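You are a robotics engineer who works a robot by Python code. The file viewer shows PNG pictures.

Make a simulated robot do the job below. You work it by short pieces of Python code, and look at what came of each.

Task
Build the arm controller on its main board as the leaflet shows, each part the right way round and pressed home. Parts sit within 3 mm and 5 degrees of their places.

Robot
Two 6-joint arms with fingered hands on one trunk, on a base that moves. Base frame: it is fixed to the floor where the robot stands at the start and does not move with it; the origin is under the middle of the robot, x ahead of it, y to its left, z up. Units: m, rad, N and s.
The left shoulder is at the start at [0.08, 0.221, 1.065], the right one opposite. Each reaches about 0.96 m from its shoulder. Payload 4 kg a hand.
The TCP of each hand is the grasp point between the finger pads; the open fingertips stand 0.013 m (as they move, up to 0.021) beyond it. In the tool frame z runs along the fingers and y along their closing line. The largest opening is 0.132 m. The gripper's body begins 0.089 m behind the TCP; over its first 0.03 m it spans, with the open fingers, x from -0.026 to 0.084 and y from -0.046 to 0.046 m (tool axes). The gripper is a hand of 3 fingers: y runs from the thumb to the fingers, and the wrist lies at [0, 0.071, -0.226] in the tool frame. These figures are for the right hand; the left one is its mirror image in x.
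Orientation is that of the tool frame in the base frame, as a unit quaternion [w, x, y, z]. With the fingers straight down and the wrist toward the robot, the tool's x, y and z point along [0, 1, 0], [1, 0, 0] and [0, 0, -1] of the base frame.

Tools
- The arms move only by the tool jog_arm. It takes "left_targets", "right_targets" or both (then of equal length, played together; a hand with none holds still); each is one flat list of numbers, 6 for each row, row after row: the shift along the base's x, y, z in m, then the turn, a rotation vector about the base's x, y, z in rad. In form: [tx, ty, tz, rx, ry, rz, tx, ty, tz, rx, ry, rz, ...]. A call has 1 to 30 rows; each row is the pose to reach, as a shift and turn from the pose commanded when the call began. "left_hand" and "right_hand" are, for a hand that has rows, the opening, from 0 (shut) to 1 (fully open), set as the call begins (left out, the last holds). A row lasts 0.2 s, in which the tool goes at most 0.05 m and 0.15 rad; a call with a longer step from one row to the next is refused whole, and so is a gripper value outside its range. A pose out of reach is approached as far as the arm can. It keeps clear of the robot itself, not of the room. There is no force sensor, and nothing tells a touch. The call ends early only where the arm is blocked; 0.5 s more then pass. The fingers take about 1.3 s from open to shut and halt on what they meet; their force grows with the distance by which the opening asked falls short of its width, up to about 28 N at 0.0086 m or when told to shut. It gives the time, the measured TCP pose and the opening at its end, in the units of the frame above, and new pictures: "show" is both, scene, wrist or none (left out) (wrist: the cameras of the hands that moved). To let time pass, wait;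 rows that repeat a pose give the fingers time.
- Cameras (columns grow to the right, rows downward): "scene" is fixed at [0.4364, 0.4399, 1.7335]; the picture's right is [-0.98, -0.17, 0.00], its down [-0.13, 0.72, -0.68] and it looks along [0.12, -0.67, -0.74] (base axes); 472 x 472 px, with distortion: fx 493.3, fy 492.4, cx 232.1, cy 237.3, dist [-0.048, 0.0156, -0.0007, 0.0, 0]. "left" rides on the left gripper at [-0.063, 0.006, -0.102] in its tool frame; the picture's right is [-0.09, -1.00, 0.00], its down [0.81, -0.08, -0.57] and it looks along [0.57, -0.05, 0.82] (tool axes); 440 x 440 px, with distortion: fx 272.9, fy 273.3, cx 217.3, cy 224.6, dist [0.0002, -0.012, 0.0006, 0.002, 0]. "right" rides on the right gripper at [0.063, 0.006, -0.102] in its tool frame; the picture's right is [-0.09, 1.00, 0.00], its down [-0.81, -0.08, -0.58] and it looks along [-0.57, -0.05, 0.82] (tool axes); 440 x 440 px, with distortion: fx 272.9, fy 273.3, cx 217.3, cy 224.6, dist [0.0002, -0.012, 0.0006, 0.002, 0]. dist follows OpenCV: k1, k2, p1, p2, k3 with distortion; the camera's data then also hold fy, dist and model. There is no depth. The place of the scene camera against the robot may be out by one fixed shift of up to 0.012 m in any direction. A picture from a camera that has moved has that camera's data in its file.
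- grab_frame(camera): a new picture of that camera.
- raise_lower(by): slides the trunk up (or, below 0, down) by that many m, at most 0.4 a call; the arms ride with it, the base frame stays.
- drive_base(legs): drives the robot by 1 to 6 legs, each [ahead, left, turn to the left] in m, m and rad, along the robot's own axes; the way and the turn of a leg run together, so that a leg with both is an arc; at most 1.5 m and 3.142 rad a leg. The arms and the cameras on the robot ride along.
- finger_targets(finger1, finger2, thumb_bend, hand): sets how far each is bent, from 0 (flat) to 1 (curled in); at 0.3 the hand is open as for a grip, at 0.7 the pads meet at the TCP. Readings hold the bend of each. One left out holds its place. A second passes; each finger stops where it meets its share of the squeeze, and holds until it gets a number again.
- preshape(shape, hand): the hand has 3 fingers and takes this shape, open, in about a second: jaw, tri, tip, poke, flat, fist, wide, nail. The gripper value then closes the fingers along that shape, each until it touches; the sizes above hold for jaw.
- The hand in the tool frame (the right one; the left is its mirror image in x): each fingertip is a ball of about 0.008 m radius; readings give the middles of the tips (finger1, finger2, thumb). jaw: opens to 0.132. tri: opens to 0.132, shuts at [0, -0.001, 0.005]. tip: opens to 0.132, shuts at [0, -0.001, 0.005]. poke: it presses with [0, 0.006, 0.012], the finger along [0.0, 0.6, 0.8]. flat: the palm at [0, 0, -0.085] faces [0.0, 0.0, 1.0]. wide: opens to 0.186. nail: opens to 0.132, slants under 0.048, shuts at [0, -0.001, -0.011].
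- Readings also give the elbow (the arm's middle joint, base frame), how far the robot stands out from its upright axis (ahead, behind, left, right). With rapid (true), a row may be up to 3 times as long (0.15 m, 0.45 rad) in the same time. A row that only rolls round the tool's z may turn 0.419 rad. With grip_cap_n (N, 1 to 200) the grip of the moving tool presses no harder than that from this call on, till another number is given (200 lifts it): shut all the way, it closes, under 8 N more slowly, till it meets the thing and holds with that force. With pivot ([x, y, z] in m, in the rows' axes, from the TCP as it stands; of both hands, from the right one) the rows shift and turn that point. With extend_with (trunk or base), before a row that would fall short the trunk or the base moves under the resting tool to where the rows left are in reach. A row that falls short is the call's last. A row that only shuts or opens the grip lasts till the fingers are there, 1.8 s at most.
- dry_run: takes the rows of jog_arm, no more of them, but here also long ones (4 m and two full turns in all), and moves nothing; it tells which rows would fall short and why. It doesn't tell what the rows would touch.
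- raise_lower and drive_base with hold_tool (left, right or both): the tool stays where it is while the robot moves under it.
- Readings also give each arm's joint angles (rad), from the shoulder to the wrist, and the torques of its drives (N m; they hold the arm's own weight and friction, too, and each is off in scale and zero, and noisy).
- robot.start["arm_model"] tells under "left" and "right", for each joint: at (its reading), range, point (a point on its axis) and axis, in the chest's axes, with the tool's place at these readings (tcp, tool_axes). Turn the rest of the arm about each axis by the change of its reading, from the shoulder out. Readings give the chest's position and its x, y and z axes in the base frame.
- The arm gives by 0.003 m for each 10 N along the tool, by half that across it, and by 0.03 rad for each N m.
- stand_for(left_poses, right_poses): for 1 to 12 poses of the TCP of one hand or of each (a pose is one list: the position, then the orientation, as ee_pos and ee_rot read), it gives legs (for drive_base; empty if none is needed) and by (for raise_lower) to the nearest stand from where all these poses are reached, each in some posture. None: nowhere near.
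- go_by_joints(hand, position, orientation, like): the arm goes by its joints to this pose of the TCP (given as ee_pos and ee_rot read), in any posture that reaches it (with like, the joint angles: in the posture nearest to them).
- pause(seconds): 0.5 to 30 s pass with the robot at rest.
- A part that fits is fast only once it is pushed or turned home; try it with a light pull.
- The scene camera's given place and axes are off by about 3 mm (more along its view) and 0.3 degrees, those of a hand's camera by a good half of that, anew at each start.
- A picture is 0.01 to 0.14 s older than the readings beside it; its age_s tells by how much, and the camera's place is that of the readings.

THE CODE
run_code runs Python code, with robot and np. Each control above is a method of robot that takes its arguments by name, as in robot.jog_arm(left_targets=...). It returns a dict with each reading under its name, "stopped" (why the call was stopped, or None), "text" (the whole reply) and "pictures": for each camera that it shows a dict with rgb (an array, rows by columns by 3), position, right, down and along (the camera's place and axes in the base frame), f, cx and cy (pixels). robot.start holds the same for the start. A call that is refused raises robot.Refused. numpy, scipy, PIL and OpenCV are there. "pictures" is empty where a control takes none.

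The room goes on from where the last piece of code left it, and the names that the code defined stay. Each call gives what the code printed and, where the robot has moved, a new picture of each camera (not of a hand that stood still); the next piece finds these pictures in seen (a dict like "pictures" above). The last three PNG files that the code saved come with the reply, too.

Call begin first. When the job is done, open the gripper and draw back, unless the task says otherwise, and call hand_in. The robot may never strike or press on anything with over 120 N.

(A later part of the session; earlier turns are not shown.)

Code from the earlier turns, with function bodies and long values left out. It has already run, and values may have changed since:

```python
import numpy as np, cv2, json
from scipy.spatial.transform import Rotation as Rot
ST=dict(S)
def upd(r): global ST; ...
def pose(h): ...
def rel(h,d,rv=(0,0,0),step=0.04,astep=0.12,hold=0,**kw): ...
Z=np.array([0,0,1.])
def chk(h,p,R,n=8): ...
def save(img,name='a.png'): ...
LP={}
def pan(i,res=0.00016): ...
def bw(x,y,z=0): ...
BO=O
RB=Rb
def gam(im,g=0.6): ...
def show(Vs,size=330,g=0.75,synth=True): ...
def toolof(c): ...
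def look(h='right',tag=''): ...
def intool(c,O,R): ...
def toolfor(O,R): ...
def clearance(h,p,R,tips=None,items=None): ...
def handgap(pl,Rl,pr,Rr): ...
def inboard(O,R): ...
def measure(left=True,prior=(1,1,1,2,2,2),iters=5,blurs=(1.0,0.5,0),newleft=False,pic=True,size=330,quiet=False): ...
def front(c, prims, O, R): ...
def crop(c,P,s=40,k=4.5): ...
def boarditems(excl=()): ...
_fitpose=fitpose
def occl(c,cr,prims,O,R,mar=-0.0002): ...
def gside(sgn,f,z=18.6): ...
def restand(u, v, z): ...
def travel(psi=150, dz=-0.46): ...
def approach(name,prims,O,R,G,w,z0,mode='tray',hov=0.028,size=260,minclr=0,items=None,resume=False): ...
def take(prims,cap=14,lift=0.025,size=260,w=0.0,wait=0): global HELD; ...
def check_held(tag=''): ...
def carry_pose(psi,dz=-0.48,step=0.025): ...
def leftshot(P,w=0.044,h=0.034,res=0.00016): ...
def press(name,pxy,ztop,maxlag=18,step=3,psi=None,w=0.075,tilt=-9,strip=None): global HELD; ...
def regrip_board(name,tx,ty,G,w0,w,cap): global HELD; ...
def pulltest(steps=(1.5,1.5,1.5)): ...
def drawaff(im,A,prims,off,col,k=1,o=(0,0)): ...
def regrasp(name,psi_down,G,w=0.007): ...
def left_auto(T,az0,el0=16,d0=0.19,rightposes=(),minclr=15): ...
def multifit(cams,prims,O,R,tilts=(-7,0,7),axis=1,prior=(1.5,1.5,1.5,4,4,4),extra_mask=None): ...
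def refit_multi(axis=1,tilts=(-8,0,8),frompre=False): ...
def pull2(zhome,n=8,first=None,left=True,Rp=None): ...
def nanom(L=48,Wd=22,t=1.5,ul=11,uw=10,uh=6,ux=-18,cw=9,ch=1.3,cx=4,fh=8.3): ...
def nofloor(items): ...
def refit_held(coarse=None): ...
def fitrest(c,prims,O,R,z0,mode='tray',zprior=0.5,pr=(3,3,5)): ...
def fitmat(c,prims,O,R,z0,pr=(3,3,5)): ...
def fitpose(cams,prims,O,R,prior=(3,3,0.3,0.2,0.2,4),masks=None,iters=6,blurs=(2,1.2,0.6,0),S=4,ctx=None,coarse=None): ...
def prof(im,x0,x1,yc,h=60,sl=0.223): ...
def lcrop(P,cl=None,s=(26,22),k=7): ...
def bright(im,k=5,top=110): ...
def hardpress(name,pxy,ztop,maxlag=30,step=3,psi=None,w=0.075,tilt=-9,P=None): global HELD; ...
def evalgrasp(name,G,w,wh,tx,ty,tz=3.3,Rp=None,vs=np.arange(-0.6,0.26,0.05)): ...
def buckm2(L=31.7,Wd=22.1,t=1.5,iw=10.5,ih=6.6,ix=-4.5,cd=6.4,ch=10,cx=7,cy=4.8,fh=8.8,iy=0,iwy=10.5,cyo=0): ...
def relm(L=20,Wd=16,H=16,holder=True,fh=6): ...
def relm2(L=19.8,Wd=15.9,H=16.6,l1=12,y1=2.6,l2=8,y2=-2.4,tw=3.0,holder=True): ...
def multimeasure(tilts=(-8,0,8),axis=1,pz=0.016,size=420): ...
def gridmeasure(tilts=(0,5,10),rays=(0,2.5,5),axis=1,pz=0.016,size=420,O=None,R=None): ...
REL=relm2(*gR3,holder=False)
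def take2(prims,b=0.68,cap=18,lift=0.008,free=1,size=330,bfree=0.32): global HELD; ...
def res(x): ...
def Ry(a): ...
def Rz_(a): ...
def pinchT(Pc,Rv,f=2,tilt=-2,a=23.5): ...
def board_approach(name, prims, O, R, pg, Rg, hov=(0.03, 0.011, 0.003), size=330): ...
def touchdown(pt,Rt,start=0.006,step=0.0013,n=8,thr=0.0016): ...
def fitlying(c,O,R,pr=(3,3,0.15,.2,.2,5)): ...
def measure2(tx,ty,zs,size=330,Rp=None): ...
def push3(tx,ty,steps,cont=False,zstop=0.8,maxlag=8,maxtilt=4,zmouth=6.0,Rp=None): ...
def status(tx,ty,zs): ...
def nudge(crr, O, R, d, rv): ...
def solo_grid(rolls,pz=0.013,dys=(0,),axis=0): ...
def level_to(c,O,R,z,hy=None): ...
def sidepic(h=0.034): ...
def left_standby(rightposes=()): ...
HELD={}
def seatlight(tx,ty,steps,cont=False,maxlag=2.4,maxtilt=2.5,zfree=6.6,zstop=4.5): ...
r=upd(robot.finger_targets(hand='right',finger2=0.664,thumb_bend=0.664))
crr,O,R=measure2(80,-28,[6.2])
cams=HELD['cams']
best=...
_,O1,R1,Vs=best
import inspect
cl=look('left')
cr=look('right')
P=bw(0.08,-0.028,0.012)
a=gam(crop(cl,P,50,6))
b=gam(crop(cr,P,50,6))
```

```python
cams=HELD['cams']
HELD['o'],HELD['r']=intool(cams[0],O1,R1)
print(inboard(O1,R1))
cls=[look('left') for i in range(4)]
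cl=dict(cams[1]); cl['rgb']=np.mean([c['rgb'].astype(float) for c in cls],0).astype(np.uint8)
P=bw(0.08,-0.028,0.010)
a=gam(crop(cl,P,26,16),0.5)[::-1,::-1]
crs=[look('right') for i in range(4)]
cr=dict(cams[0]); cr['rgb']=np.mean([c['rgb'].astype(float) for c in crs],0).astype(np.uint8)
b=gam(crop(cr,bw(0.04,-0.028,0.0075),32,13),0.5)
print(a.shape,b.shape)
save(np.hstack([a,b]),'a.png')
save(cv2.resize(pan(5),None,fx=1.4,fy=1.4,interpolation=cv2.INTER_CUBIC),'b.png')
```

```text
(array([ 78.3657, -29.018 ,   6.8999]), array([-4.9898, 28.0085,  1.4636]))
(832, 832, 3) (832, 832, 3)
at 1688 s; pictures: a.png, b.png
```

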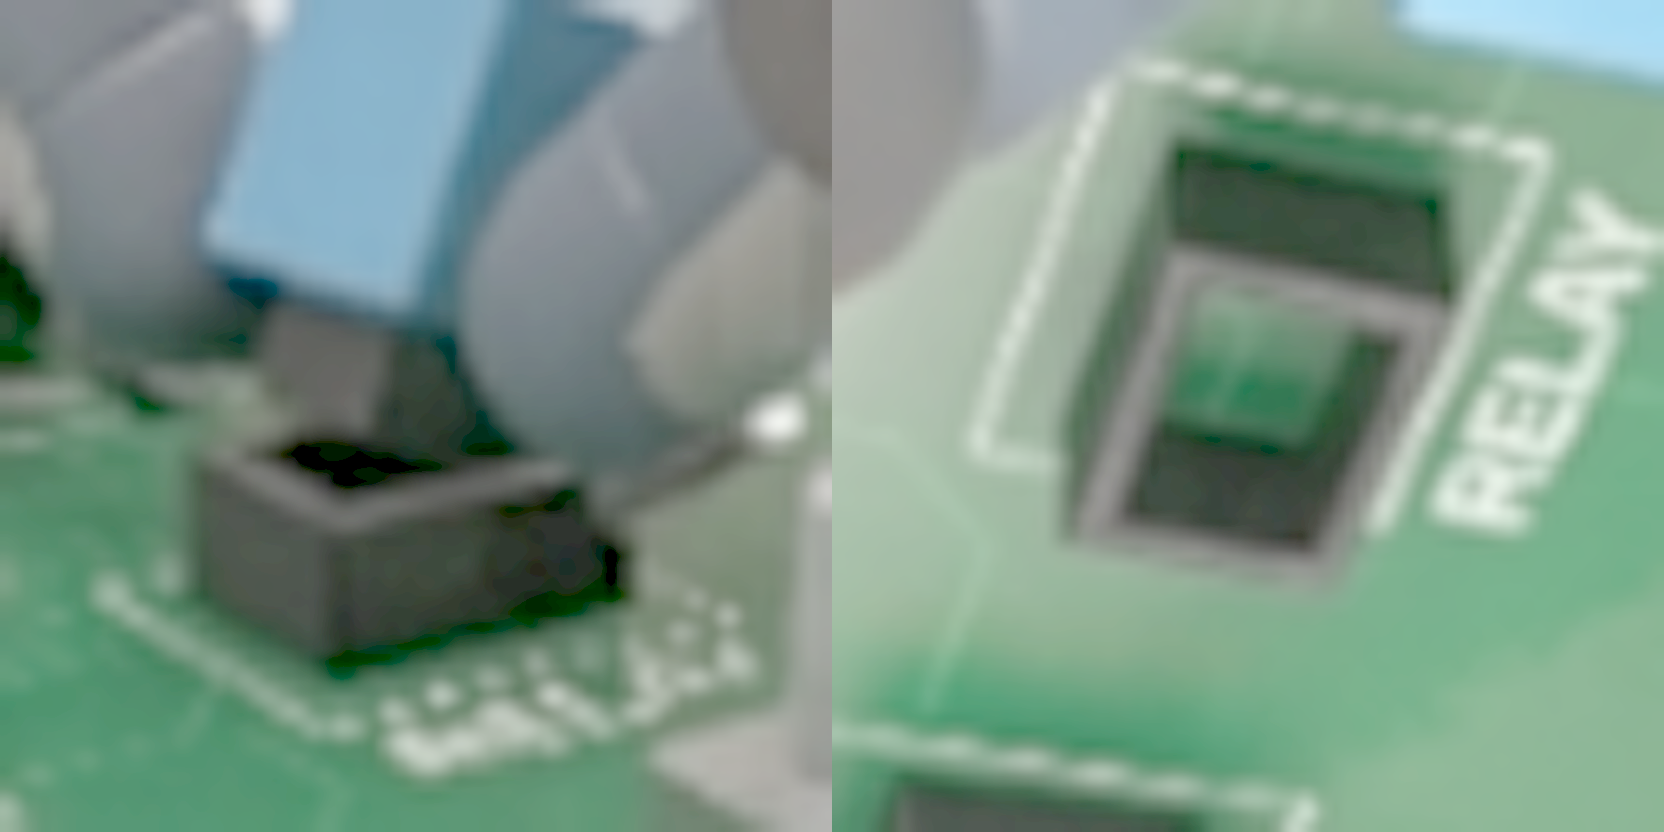

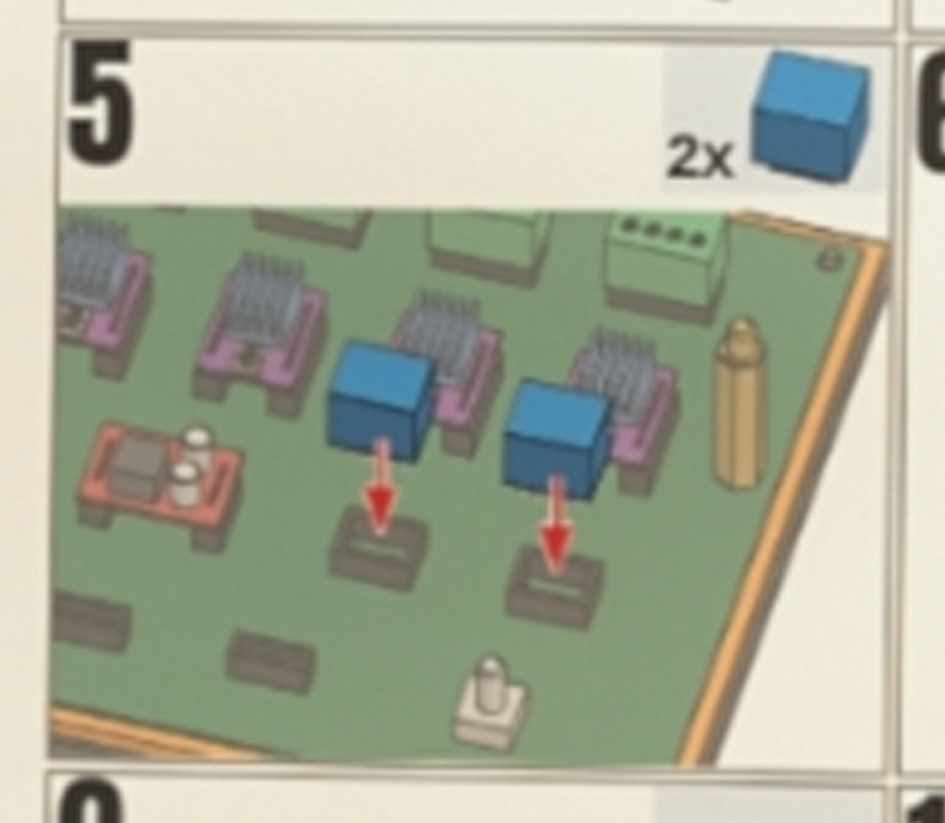

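```python
def corners(O,R,L=6.8,Wd=4.45,z=1.3):
    out=[]
    for sx in (1,-1):
        for sy in (1,-1):
            out.append(RB.T@(O+R@np.array([sx*L,sy*Wd,z])*1e-3-BO)*1000)
    return np.round(out,2)
def tipsB(c):
    p,R=toolof(c); return np.round([RB.T@(p+R@np.array(t)-BO)*1000 for t in ST['right_fingertips']],2)
def tipsP(c,O,Rr):
    p,R=toolof(c); return np.round([Rr.T@(p+R@np.array(t)-O)*1000 for t in ST['right_fingertips']],2)
print(corners(O1,R1)); print(tipsB(cams[0])); print(tipsP(cams[0],O1,R1))
r=upd(robot.finger_targets(hand='right',finger2=0.671,thumb_bend=0.671)); r=upd(robot.pause(seconds=0.6))
print(r['right_fingertips'],r['right_bend'])
crr,O,R=measure(True,prior=(1.5,1.5,1.5,4,4,4),iters=8,blurs=(1.5,1,0.5,0),size=420)
print(corners(O,R)); print(tipsB(crr)); print(tipsP(crr,O,R))
```

```text
[[ 84.77 -24.44   4.5 ]
 [ 85.18 -33.31   5.19]
 [ 72.77 -24.49  10.89]
 [ 73.17 -33.36  11.58]]
[[127.65 -82.83  23.39]
 [ 81.64 -42.58  19.11]
 [ 78.87  -9.63  17.41]]
[[ 35.55 -57.11  32.73]
 [ -2.9  -14.6   11.05]
 [ -4.42  18.48  11.21]]
[[0.0118, 0.0714, 0.0063], [-0.012, 0.0126, 0.0062], [0.0003, -0.0142, 0.0037]] [0.32, 0.67, 0.67]
part [ 79.77 -28.34   7.18] [-2.59 25.71  0.73] tcp [ 85.77 -23.49  21.85] slip [-0.3 -1.6  0.3 -3.2 -0.3 -1.2] ncc [0.88 0.86] w 0.0706
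[[ 86.36 -23.82   5.21]
 [ 86.56 -32.71   5.58]
 [ 74.11 -23.85  11.11]
 [ 74.31 -32.74  11.48]]
[[127.63 -82.84  23.4 ]
 [ 80.53 -40.73  17.75]
 [ 79.86 -11.17  16.5 ]]
[[ 35.95 -56.18  32.8 ]
 [ -3.94 -12.83   9.27]
 [ -3.92  16.77   9.23]]
at 1690 s; pictures: scene, a.png
```

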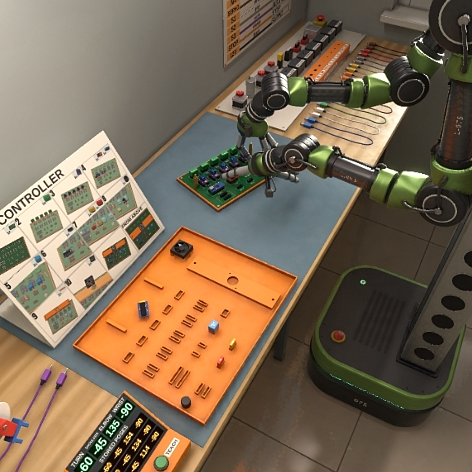

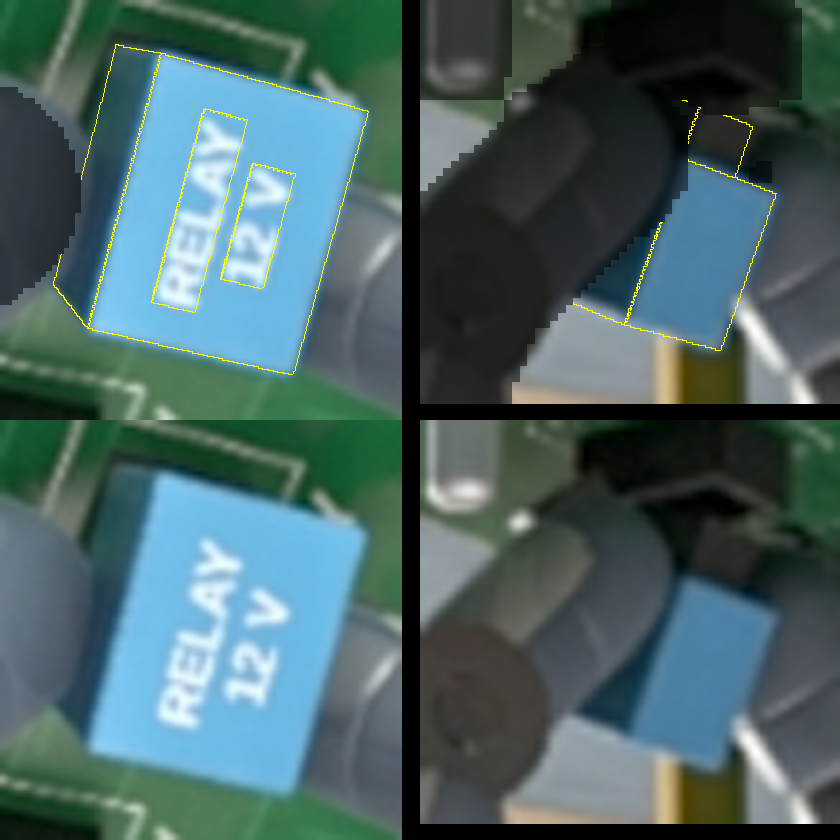

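```python
p0,R0=toolof(crr)
piv=bw(0.0865,-0.028,0.0054)
for th in (0,10,20,26):
    dR=Rot.from_rotvec(RB@np.radians([0,-th,0])).as_matrix()
    p1=piv+dR@(p0-piv); R1_=dR@R0
    print(th,chk('right',p1,R1_)[0],handgap(*pose('left'),p1,R1_),clearance('right',p1,R1_,tips=np.array(ST['right_fingertips'])))
    print('   tips',np.round([RB.T@(p1+R1_@np.array(t)-BO)*1000 for t in ST['right_fingertips']],1).tolist())
print(RB.T@R0)
```

```text
0 0.34 57.9 (2.9, 'D5:fin1', 11)
   tips [[127.6, -82.8, 23.4], [80.5, -40.7, 17.8], [79.9, -11.2, 16.5]]
10 0.35 56.1 (2.5, 'D5:fin1', 11)
   tips [[123.9, -82.8, 30.3], [78.5, -40.7, 16.5], [78.0, -11.2, 15.2]]
20 0.35 51.0 (1.7, 'fix:sR2', 5)
   tips [[119.0, -82.8, 36.4], [76.7, -40.7, 15.0], [76.5, -11.2, 13.6]]
26 0.35 42.3 (0.4, 'D4:fin1', 11)
   tips [[115.6, -82.8, 39.6], [75.7, -40.7, 13.9], [75.7, -11.2, 12.5]]
[[ 0.8995  0.4369  0.0081]
 [ 0.4344 -0.8918 -0.1264]
 [-0.048   0.1171 -0.992 ]]
at 1690 s; pictures: none, as the robot has not moved
```

```python
def rollfoot(crr,piv_mm,rv_deg,d_mm=(0,0,0)):
    p0,R0=toolof(crr); piv=bw(*(np.array(piv_mm)/1e3)); rv=RB@np.radians(rv_deg); dR=Rot.from_rotvec(rv).as_matrix()
    return rel('right',piv+dR@(p0-piv)+RB@np.array(d_mm)*1e-3-p0,rv,step=0.001,astep=0.02,hold=2)
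def st3(size=420,prior=(1.5,1.5,1.5,4,4,4)):
    crr,O,R=measure(True,prior=prior,iters=8,blurs=(1.5,1,0.5,0),size=size)
    print(' corners',corners(O,R).tolist()); print(' tipsB',tipsB(crr)[1:].tolist(),' tipsP',tipsP(crr,O,R)[1:].tolist(),ST['right_joint torques'][3]); return crr,O,R
r=upd(robot.finger_targets(hand='right',finger2=0.674,thumb_bend=0.674)); r=upd(robot.pause(seconds=0.5))
crr,O,R=st3()
rollfoot(crr,(86.5,-28,5.4),(0,-10,0),(0,0.2,0))
crr,O,R=st3()
```

```text
part [ 80.2  -27.87   7.17] [-2.13 24.01  2.16] tcp [ 85.77 -23.69  21.97] slip [ 0.3 -0.7 -0.1 -1.8  0.4  1.3] ncc [0.89 0.86] w 0.0715
 corners [[86.74, -23.18, 5.46], [87.13, -32.06, 5.71], [74.32, -23.57, 11.0], [74.72, -32.46, 11.25]]
 tipsB [[80.21, -40.28, 19.71], [79.3, -11.05, 15.16]]  tipsP [[-5.46, -12.74, 10.91], [-3.59, 16.62, 7.67]] 5.39
part [ 80.04 -28.01   7.3 ] [-4.47 12.58  1.5 ] tcp [ 82.85 -23.42  21.66] slip [-0.4  0.2  1.2  0.2  2.5 -0.1] ncc [0.9  0.86] w 0.0706
 corners [[86.8, -23.35, 6.75], [87.11, -32.22, 7.41], [73.53, -23.59, 9.72], [73.84, -32.46, 10.38]]
 tipsB [[77.75, -40.01, 18.46], [77.07, -10.93, 14.94]]  tipsP [[-4.88, -12.71, 9.41], [-4.28, 16.55, 8.16]] 5.0
at 1694 s; pictures: scene, right, a.png
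```

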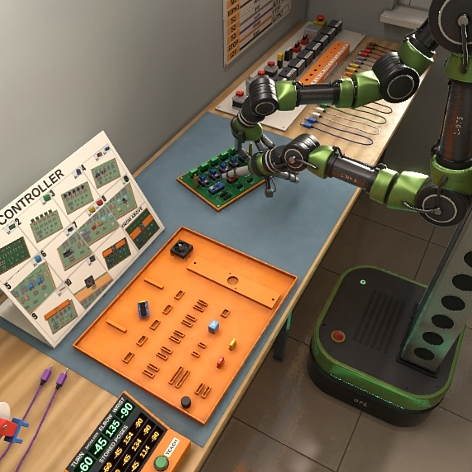

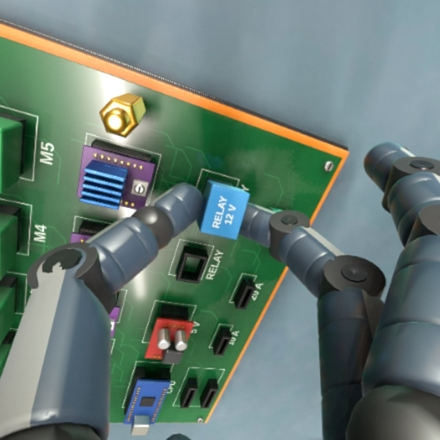

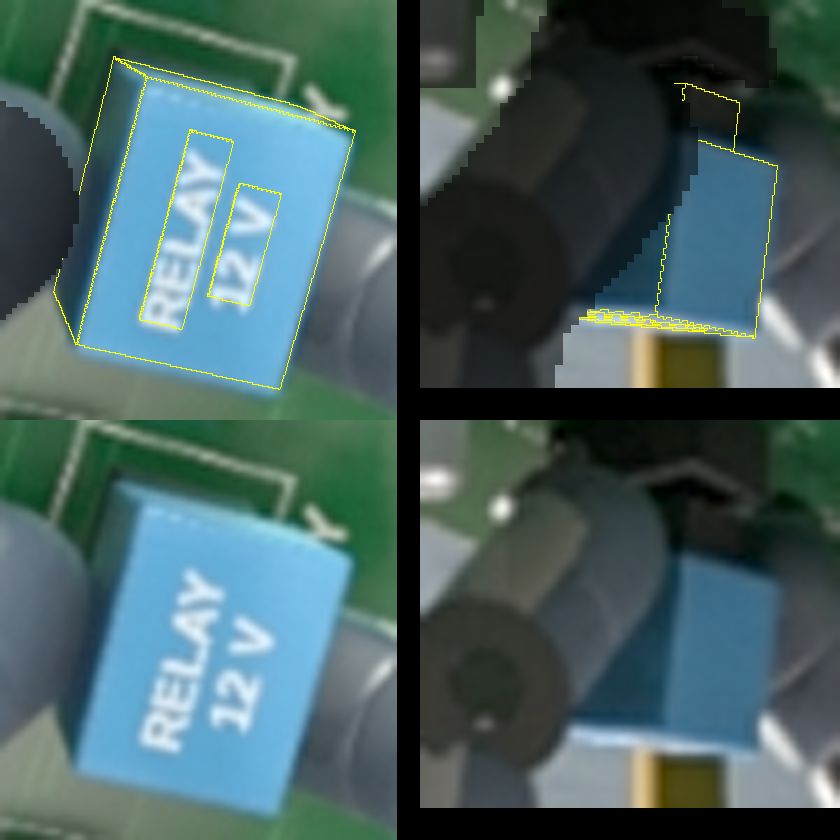

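```python
def msfit(starts,prior=(1.5,1.5,1.5,4,4,4),size=420,iters=10,verbose=True):
    cams=HELD['cams']; prims=HELD['prims']; crr=cams[0]; res=[]
    for (b,a) in starts:
        O1,R1=bw(*(np.array(b)/1e3)),RB@Rot.from_rotvec(np.radians(a)).as_matrix()
        for rep in range(2):
            ms=[occl(c,crr,prims,O1,R1)|front(c,prims,O1,R1) for c in cams]
            O1,R1,x,sd,Vs=_fitpose(cams,prims,O1,R1,prior,ms,iters//2+1,(1.5,1.2,0.8,0.5) if rep==0 else (0.8,0.5,0),4)
        e=[np.minimum(np.abs(v.img-v.m0).mean(2),30)[v.use].mean() for v in Vs]
        res.append((sum(e),O1,R1,Vs))
        if verbose: print(np.round(e,2),*[np.round(t,2) for t in inboard(O1,R1)])
    best=min(res,key=lambda t:t[0]); HELD['o'],HELD['r']=intool(crr,best[1],best[2]); save(show(best[3],size)); return crr,best[1],best[2]
crr,O,R=msfit([((80,-28,7.3),(-4,12,1.5)),((80,-28,6.3),(-4,8,1.5)),((80,-28,5.5),(-2,4,1.5)),((79.5,-28,6.5),(-2,12,1.5))])
print(corners(O,R)); print(tipsP(crr,O,R))
```

```text
[8.   4.15] [ 80.01 -28.13   7.45] [-4.81 11.24  1.85]
[8.03 4.23] [ 80.04 -28.09   7.43] [-4.7  11.1   1.82]
[7.93 5.12] [ 79.96 -28.49   7.11] [-5.42 10.95  1.98]
[8.   4.27] [ 80.04 -28.21   7.44] [-5.01 11.16  1.91]
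[[ 86.74 -23.42   7.03]
 [ 87.1  -32.28   7.74]
 [ 73.41 -23.74   9.69]
 [ 73.77 -32.61  10.41]]
[[ 37.   -58.07  26.38]
 [ -4.65 -12.63   9.3 ]
 [ -3.94  16.64   8.25]]
at 1694 s; pictures: a.png
```

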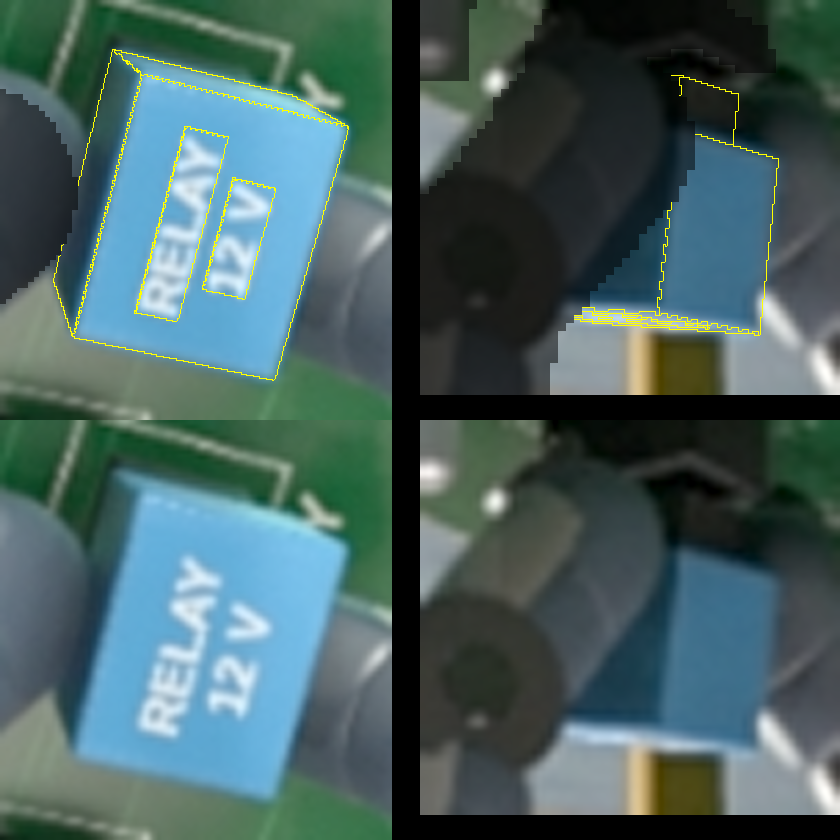

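```python
r=upd(robot.pause(seconds=0.5))
for i in range(3): look('right'); look('left')
crr,O,R=st3()
crr,O,R=msfit([((80,-28,7.3),(-4,12,1.5)),((80,-28,6.3),(-4,8,1.5))])
print(corners(O,R)); print(tipsP(crr,O,R))
cl=HELD['cams'][1]
save(gam(crop(cl,bw(0.08,-0.028,0.012),30,14),0.45)[::-1,::-1],'b.png')
```

```text
part [ 80.02 -28.13   7.39] [-5.05 10.84  1.64] tcp [ 82.75 -23.22  21.24] slip [-0.2  0.   0.4 -0.2  0.5 -0.2] ncc [0.9  0.87] w 0.0705
 corners [[86.78, -23.45, 7.0], [87.11, -32.31, 7.75], [73.43, -23.72, 9.57], [73.75, -32.58, 10.33]]
 tipsB [[77.66, -39.81, 18.04], [76.96, -10.74, 14.53]]  tipsP [[-4.57, -12.45, 8.93], [-4.01, 16.83, 7.98]] 6.0
[8.39 4.22] [ 79.96 -28.23   7.36] [-5.28 10.98  1.59]
[8.4  4.16] [ 80.03 -28.31   7.38] [-5.53 10.82  1.58]
[[ 86.78 -23.63   6.96]
 [ 87.11 -32.49   7.79]
 [ 73.43 -23.88   9.52]
 [ 73.75 -32.74  10.35]]
[[ 37.54 -57.71  25.05]
 [ -4.55 -12.35   8.85]
 [ -4.04  16.94   8.14]]
at 1695 s; pictures: scene, a.png, b.png
```

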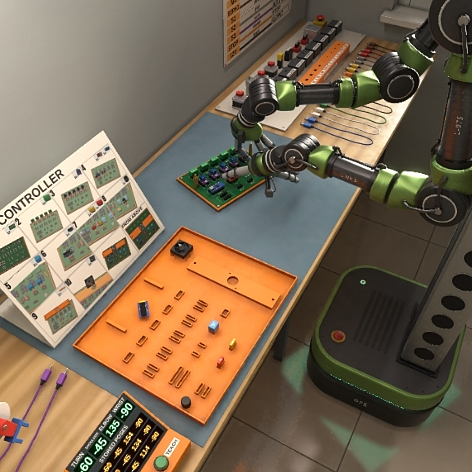

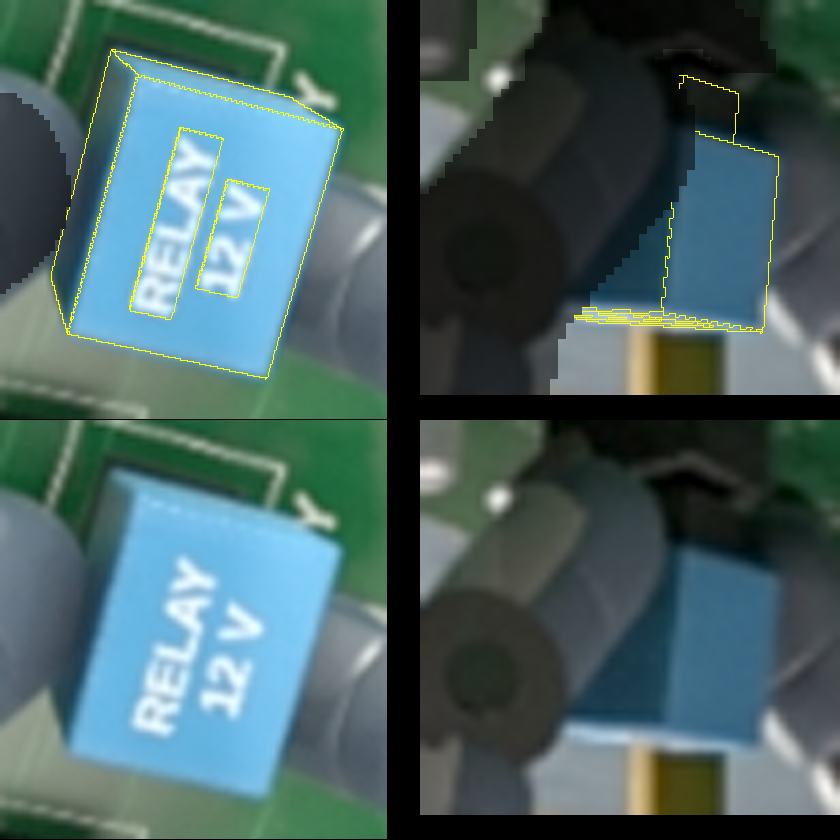

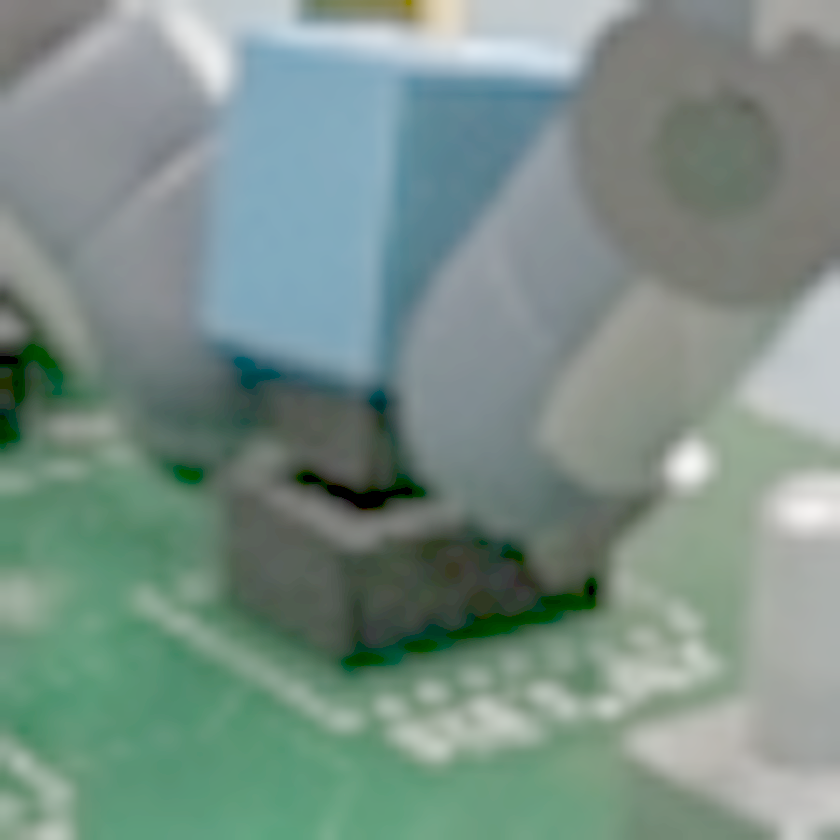

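```python
rollfoot(crr,(86.9,-28,7.4),(5,0,-1.5),(-1.0,0,0.3))
crr,O,R=st3()
```

```text
part [ 79.23 -28.03   8.02] [-0.26  9.87  0.5 ] tcp [ 81.81 -24.09  22.32] slip [-0.3 -0.1 -0.1 -0.8  0.5 -0.1] ncc [0.9  0.87] w 0.0702
 corners [[86.11, -23.52, 8.11], [86.19, -32.42, 8.15], [72.71, -23.63, 10.45], [72.79, -32.53, 10.48]]
 tipsB [[77.39, -41.45, 17.14], [76.35, -10.92, 16.74]]  tipsP [[-3.49, -13.44, 8.6], [-4.19, 17.1, 8.19]] 5.91
at 1696 s; pictures: scene, right, a.png
```

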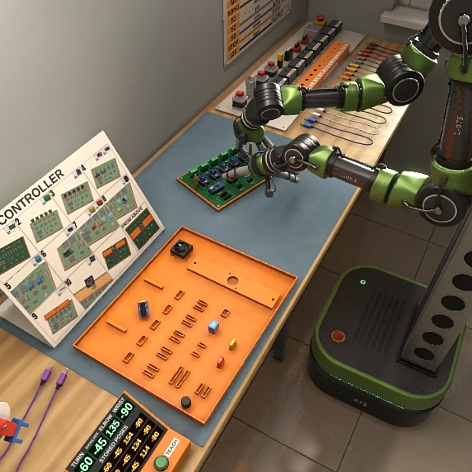

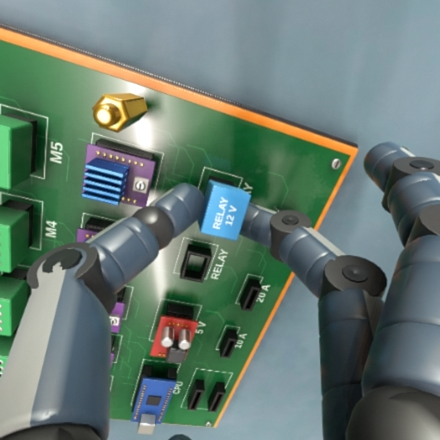

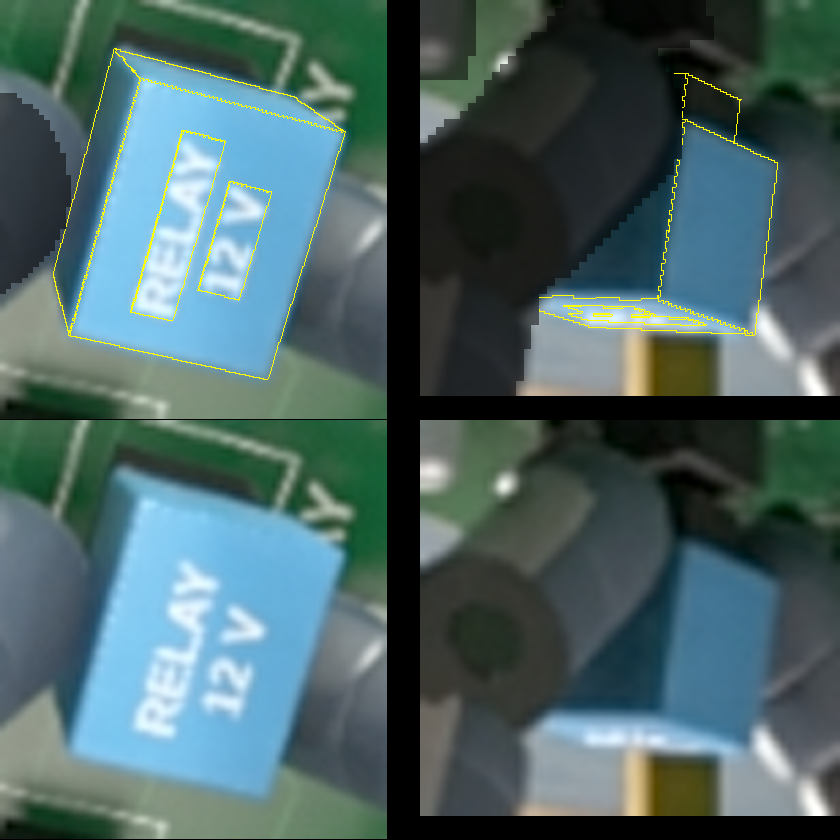

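```python
rel('right',RB@np.array([0.2,0,-1.5])*1e-3,step=0.001,hold=2)
crr,O,R=st3()
```

```text
part [ 79.27 -28.09   7.28] [ 0.1  10.72  0.49] tcp [ 82.07 -24.3   21.23] slip [ 0.2  0.1  0.4  0.5 -0.6 -0.2] ncc [0.9  0.87] w 0.0702
 corners [[86.16, -23.58, 7.3], [86.23, -32.48, 7.28], [72.8, -23.7, 9.83], [72.87, -32.6, 9.81]]
 tipsB [[77.35, -41.68, 16.04], [76.58, -11.12, 15.7]]  tipsP [[-3.64, -13.55, 8.26], [-4.06, 17.01, 7.76]] 5.46
at 1697 s; pictures: scene, a.png
```

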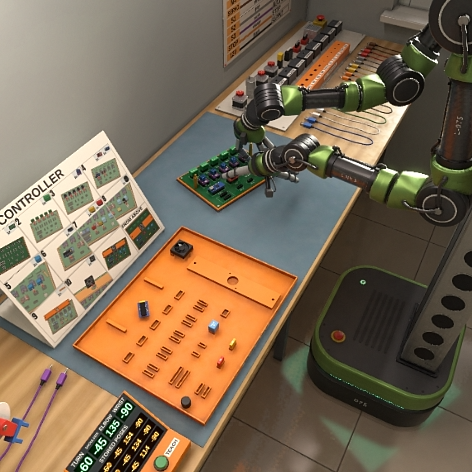

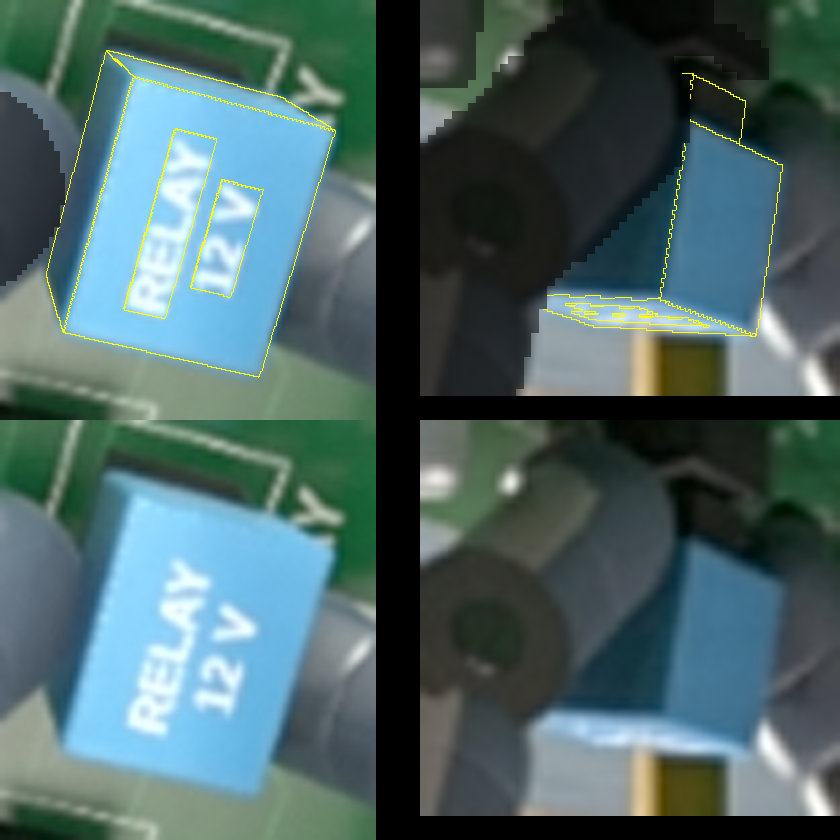

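```python
rel('right',RB@np.array([0.1,0.1,-1.5])*1e-3,step=0.001,hold=2)
crr,O,R=st3()
```

```text
part [ 79.26 -27.94   6.62] [0.16 8.54 0.47] tcp [ 81.78 -24.2   20.21] slip [-0.1 -0.2  0.4 -1.8  1.2 -0. ] ncc [0.9  0.87] w 0.0701
 corners [[86.14, -23.44, 6.91], [86.21, -32.34, 6.88], [72.69, -23.55, 8.93], [72.76, -32.45, 8.9]]
 tipsB [[77.06, -41.58, 15.02], [76.29, -11.02, 14.67]]  tipsP [[-3.53, -13.59, 8.02], [-3.98, 16.97, 7.49]] 4.77
at 1698 s; pictures: scene, a.png
```

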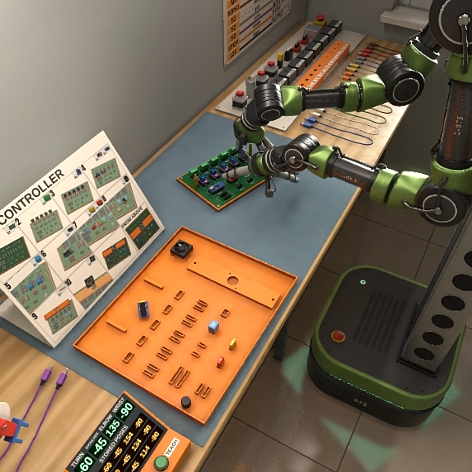

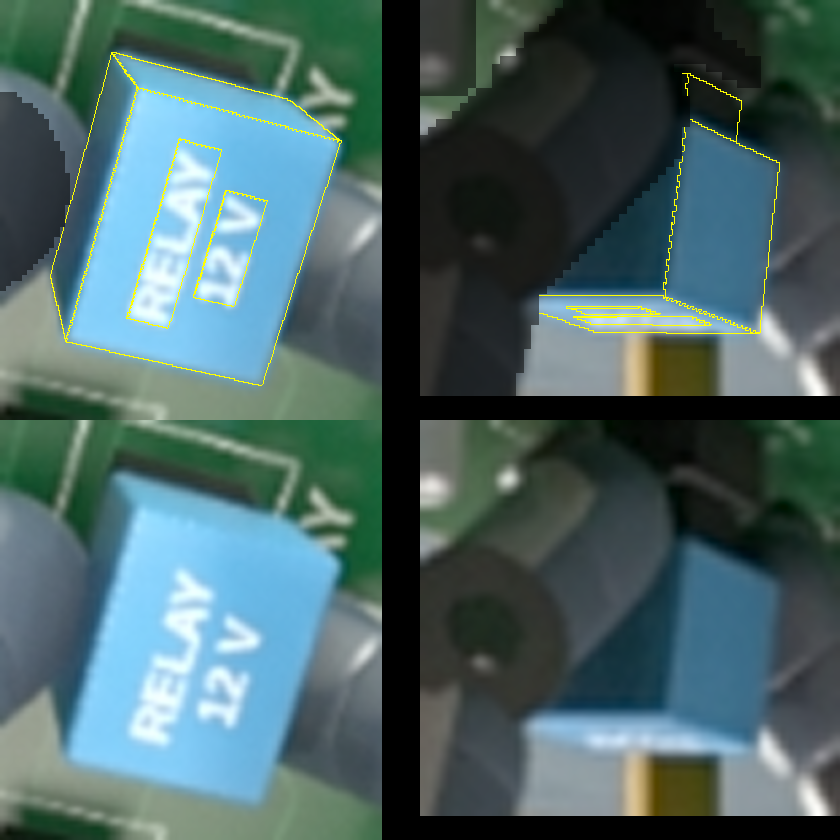

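```python
rollfoot(crr,(86.2,-28,6.9),(0,-4,0),(0.8,0,-0.5))
crr,O,R=st3()
```

```text
part [ 79.42 -28.07   6.09] [-0.15  5.92  0.42] tcp [ 81.79 -24.5   17.92] slip [ 0.6  0.5  1.9  1.2 -0.6 -0. ] ncc [0.9  0.88] w 0.0705
 corners [[86.28, -23.56, 6.67], [86.35, -32.46, 6.7], [72.76, -23.66, 8.08], [72.82, -32.56, 8.1]]
 tipsB [[77.1, -41.73, 10.68], [76.69, -11.32, 12.0]]  tipsP [[-2.88, -13.66, 4.28], [-3.2, 16.75, 5.65]] 5.29
at 1699 s; pictures: scene, right, a.png
```

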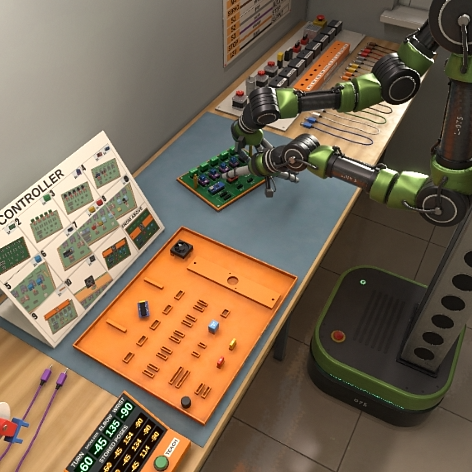

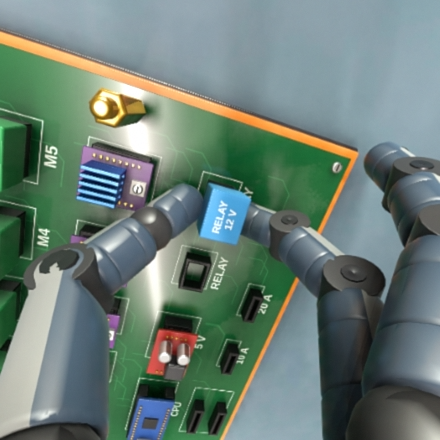

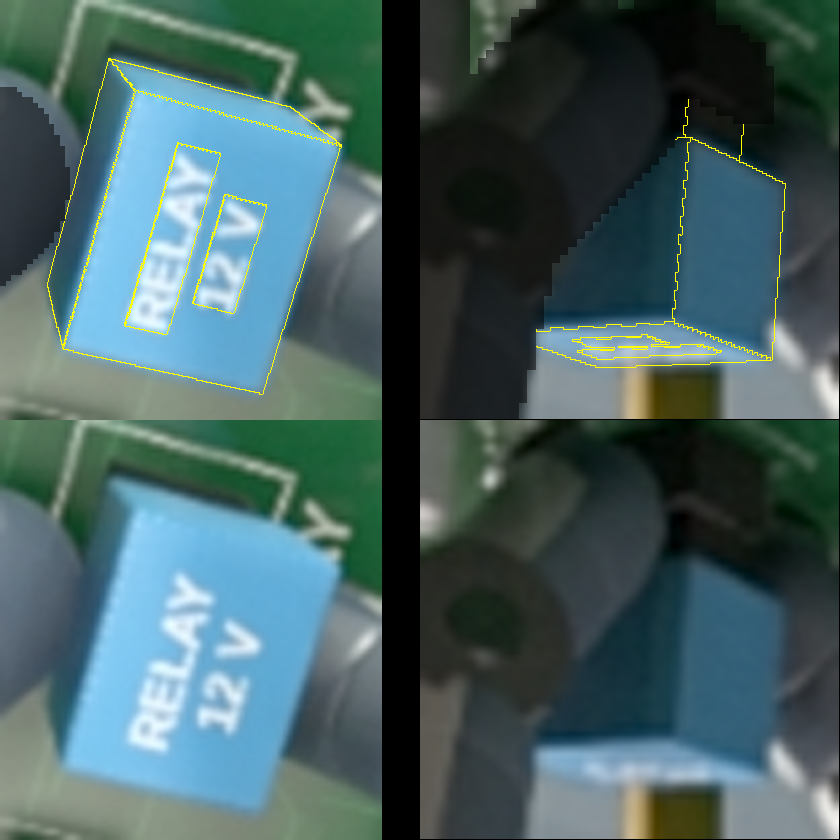

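```python
rel('right',RB@np.array([1.1,0.1,0.3])*1e-3,step=0.001,hold=2)
crr,O,R=st3()
cl=HELD['cams'][1]
save(gam(crop(cl,bw(0.08,-0.028,0.012),30,14),0.45)[::-1,::-1],'b.png')
```

```text
part [ 80.14 -27.9    6.23] [ 1.05 11.28  0.5 ] tcp [ 82.73 -24.44  18.23] slip [ 0.2  0.1 -0.2  3.5 -4.1 -0. ] ncc [0.9  0.88] w 0.0705
 corners [[87.03, -23.41, 6.26], [87.09, -32.3, 6.09], [73.69, -23.55, 8.92], [73.75, -32.45, 8.75]]
 tipsB [[78.04, -41.66, 10.99], [77.63, -11.26, 12.33]]  tipsP [[-3.13, -13.65, 4.5], [-3.48, 16.78, 5.21]] 5.22
at 1700 s; pictures: scene, a.png, b.png
```

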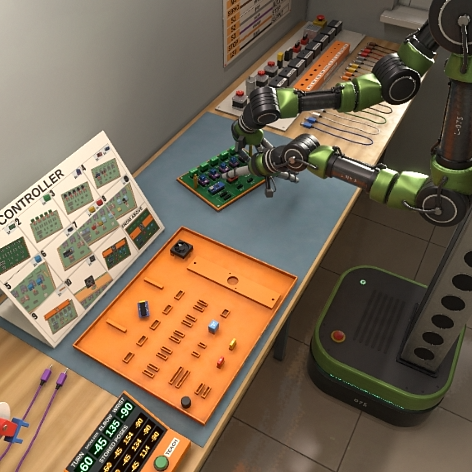

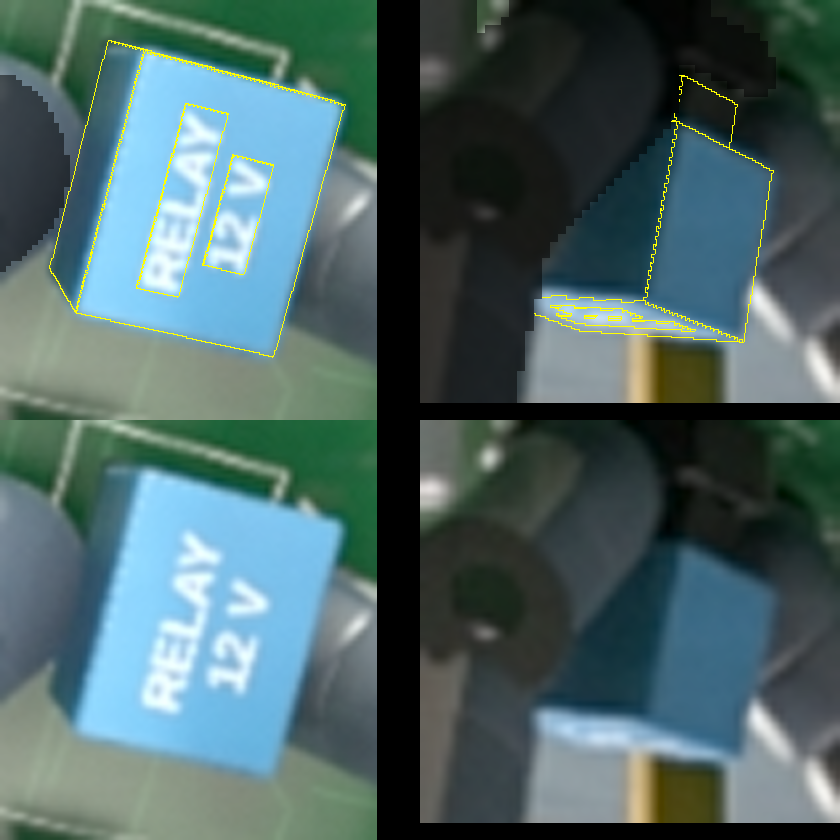

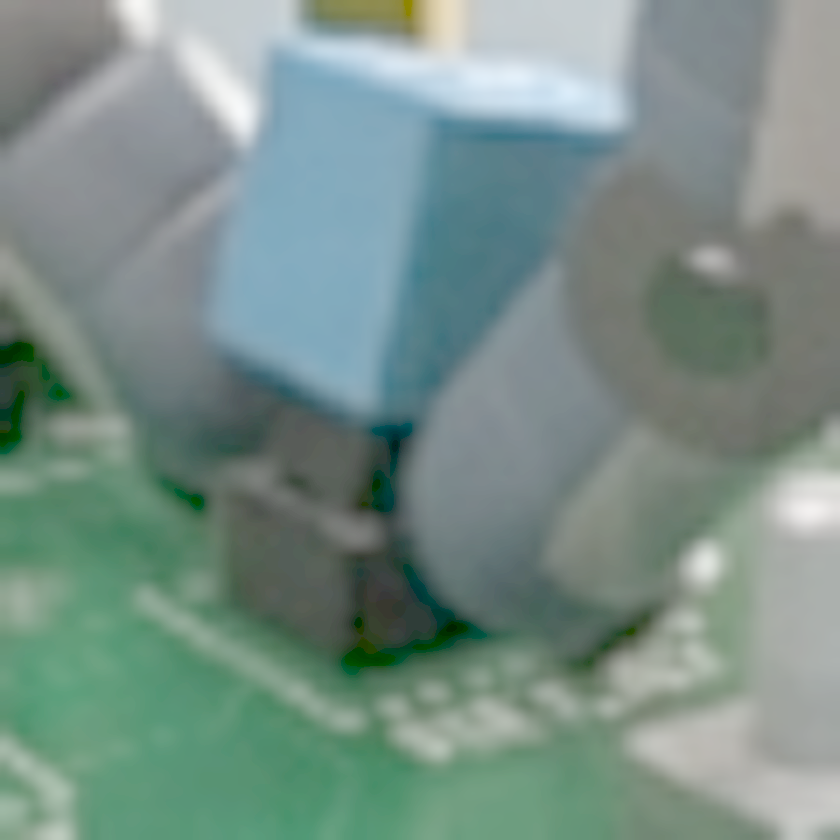

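```python
p0,R0=toolof(crr); piv=bw(0.080,-0.028,0.0075); tips=np.array(ST['right_fingertips'])
for yaw in (-22,-18,0,18,22):
  for pit in (0,4):
    dR=Rot.from_rotvec(RB@np.radians([0,0,yaw])).as_matrix()@Rot.from_rotvec(RB@np.radians([0,pit,0])).as_matrix()
    p1=piv+dR@(p0-piv)+Z*0.0; R1_=dR@R0
    print(yaw,pit,chk('right',p1,R1_)[0],handgap(*pose('left'),p1,R1_),clearance('right',p1,R1_,tips=tips),clearance('right',p1+Z*0.003,R1_,tips=tips),np.round([RB.T@(p1+R1_@t-BO)*1000 for t in tips],1).tolist())
```

```text
-22 0 0.51 41.7 (-1.6, 'fix:sR2', 5) (0.4, 'fix:sR2', 5) [[97.4, -96.8, 24.3], [73.1, -39.9, 11.0], [84.1, -11.6, 12.3]]
-22 4 0.51 40.5 (-1.4, 'fix:sR2', 5) (0.6, 'fix:sR2', 5) [[98.4, -97.2, 21.4], [73.3, -40.0, 11.1], [84.4, -11.7, 12.5]]
-18 0 0.5 41.6 (-1.2, 'fix:sR2', 5) (0.7, 'fix:sR2', 5) [[102.1, -95.5, 24.3], [73.9, -40.4, 11.0], [82.9, -11.3, 12.3]]
-18 4 0.5 40.7 (-1.1, 'fix:sR2', 5) (0.9, 'fix:sR2', 5) [[103.1, -95.8, 21.4], [74.2, -40.5, 11.1], [83.2, -11.5, 12.5]]
0 0 0.46 45.5 (-0.1, 'fix:sR2', 5) (1.6, 'fix:sR2', 5) [[121.9, -85.3, 24.3], [78.0, -41.7, 11.0], [77.6, -11.3, 12.3]]
0 4 0.46 52.0 (-0.0, 'fix:sR2', 5) (1.7, 'fix:sR2', 5) [[123.0, -85.3, 21.4], [78.3, -41.7, 11.1], [78.0, -11.3, 12.5]]
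18 0 0.12 44.2 (-0.1, 'fix:sR2', 5) (1.6, 'fix:sR2', 5) [[137.6, -69.6, 24.3], [82.4, -41.6, 11.0], [72.6, -12.8, 12.3]]
18 4 0.09 54.4 (-0.1, 'fix:sR2', 5) (1.6, 'fix:sR2', 5) [[138.6, -69.2, 21.4], [82.6, -41.5, 11.1], [72.9, -12.7, 12.5]]
22 0 0.03 44.0 (-0.3, 'fix:sR2', 5) (1.4, 'fix:sR2', 5) [[140.3, -65.5, 24.3], [83.3, -41.4, 11.0], [71.5, -13.4, 12.3]]
22 4 0.01 54.5 (-0.3, 'fix:sR2', 5) (1.5, 'fix:sR2', 5) [[141.3, -65.0, 21.4], [83.5, -41.3, 11.1], [71.8, -13.2, 12.5]]
at 1700 s; pictures: none, as the robot has not moved
```

```python
rel('right',[0,0,0.0035],step=0.001,hold=2)
crr,O,R=st3()
```

```text
part [ 80.49 -27.76   9.45] [1.75 8.71 0.82] tcp [ 83.02 -24.07  21.45] slip [-0.2  0.1  0.  -2.5  0.9  0.2] ncc [0.9  0.88] w 0.0704
 corners [[87.35, -23.23, 9.85], [87.46, -32.13, 9.57], [73.91, -23.46, 11.9], [74.02, -32.35, 11.62]]
 tipsB [[78.33, -41.31, 14.21], [77.91, -10.9, 15.54]]  tipsP [[-3.08, -13.37, 4.77], [-3.19, 17.07, 5.14]] 5.78
at 1702 s; pictures: scene, right, a.png
```

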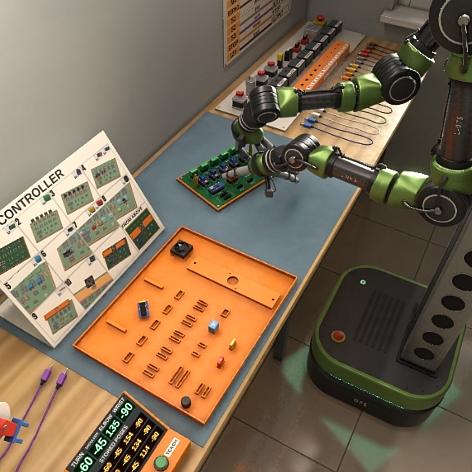

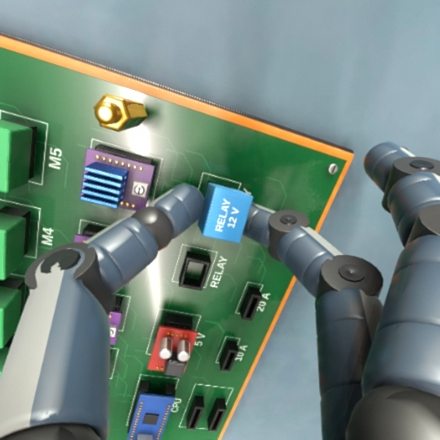

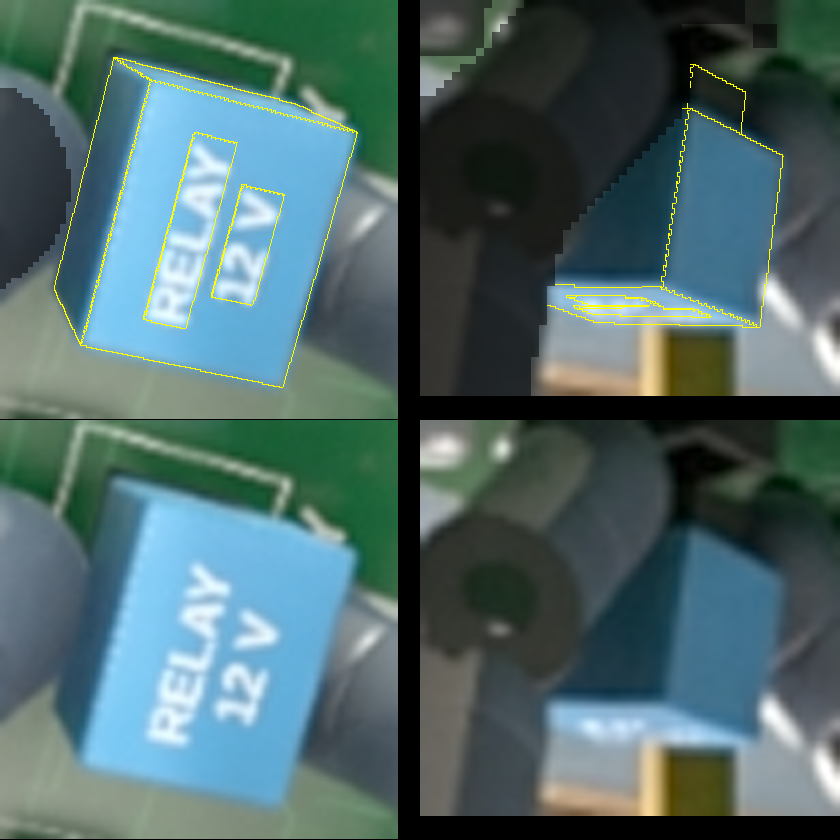

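```python
Rp=Rot.from_rotvec(np.radians([0,0,15.5])).as_matrix()@Rot.from_rotvec(np.radians([0,4.5,0])).as_matrix()
pt,Rt=toolfor(bw(0.080,-0.028,0.009),RB@Rp)
tips=np.array(ST['right_fingertips'])
print(chk('right',pt,Rt)[0],handgap(*pose('left'),pt,Rt),clearance('right',pt-Z*0.0027,Rt,tips=tips))
p0,R0=toolof(crr)
rel('right',pt-p0,Rot.from_matrix(Rt@R0.T).as_rotvec(),step=0.002,astep=0.04,hold=2)
crr,O,R=st3()
```

```text
0.18 38.7 (0.0, 'fix:sR2', 5)
part [ 79.72 -28.6    9.1 ] [ 0.24  3.99 15.32] tcp [ 80.27 -24.54  21.12] slip [ 0.2 -0.1  0.  -0.5 -0.5 -0.2] ncc [0.9  0.88] w 0.0704
 corners [[85.18, -22.5, 9.99], [87.53, -31.09, 9.87], [72.1, -26.1, 10.92], [74.45, -34.68, 10.8]]
 tipsB [[80.71, -42.45, 14.03], [72.52, -13.14, 14.46]]  tipsP [[-3.04, -13.56, 4.92], [-3.21, 16.88, 4.93]] 5.98
at 1704 s; pictures: scene, right, a.png
```

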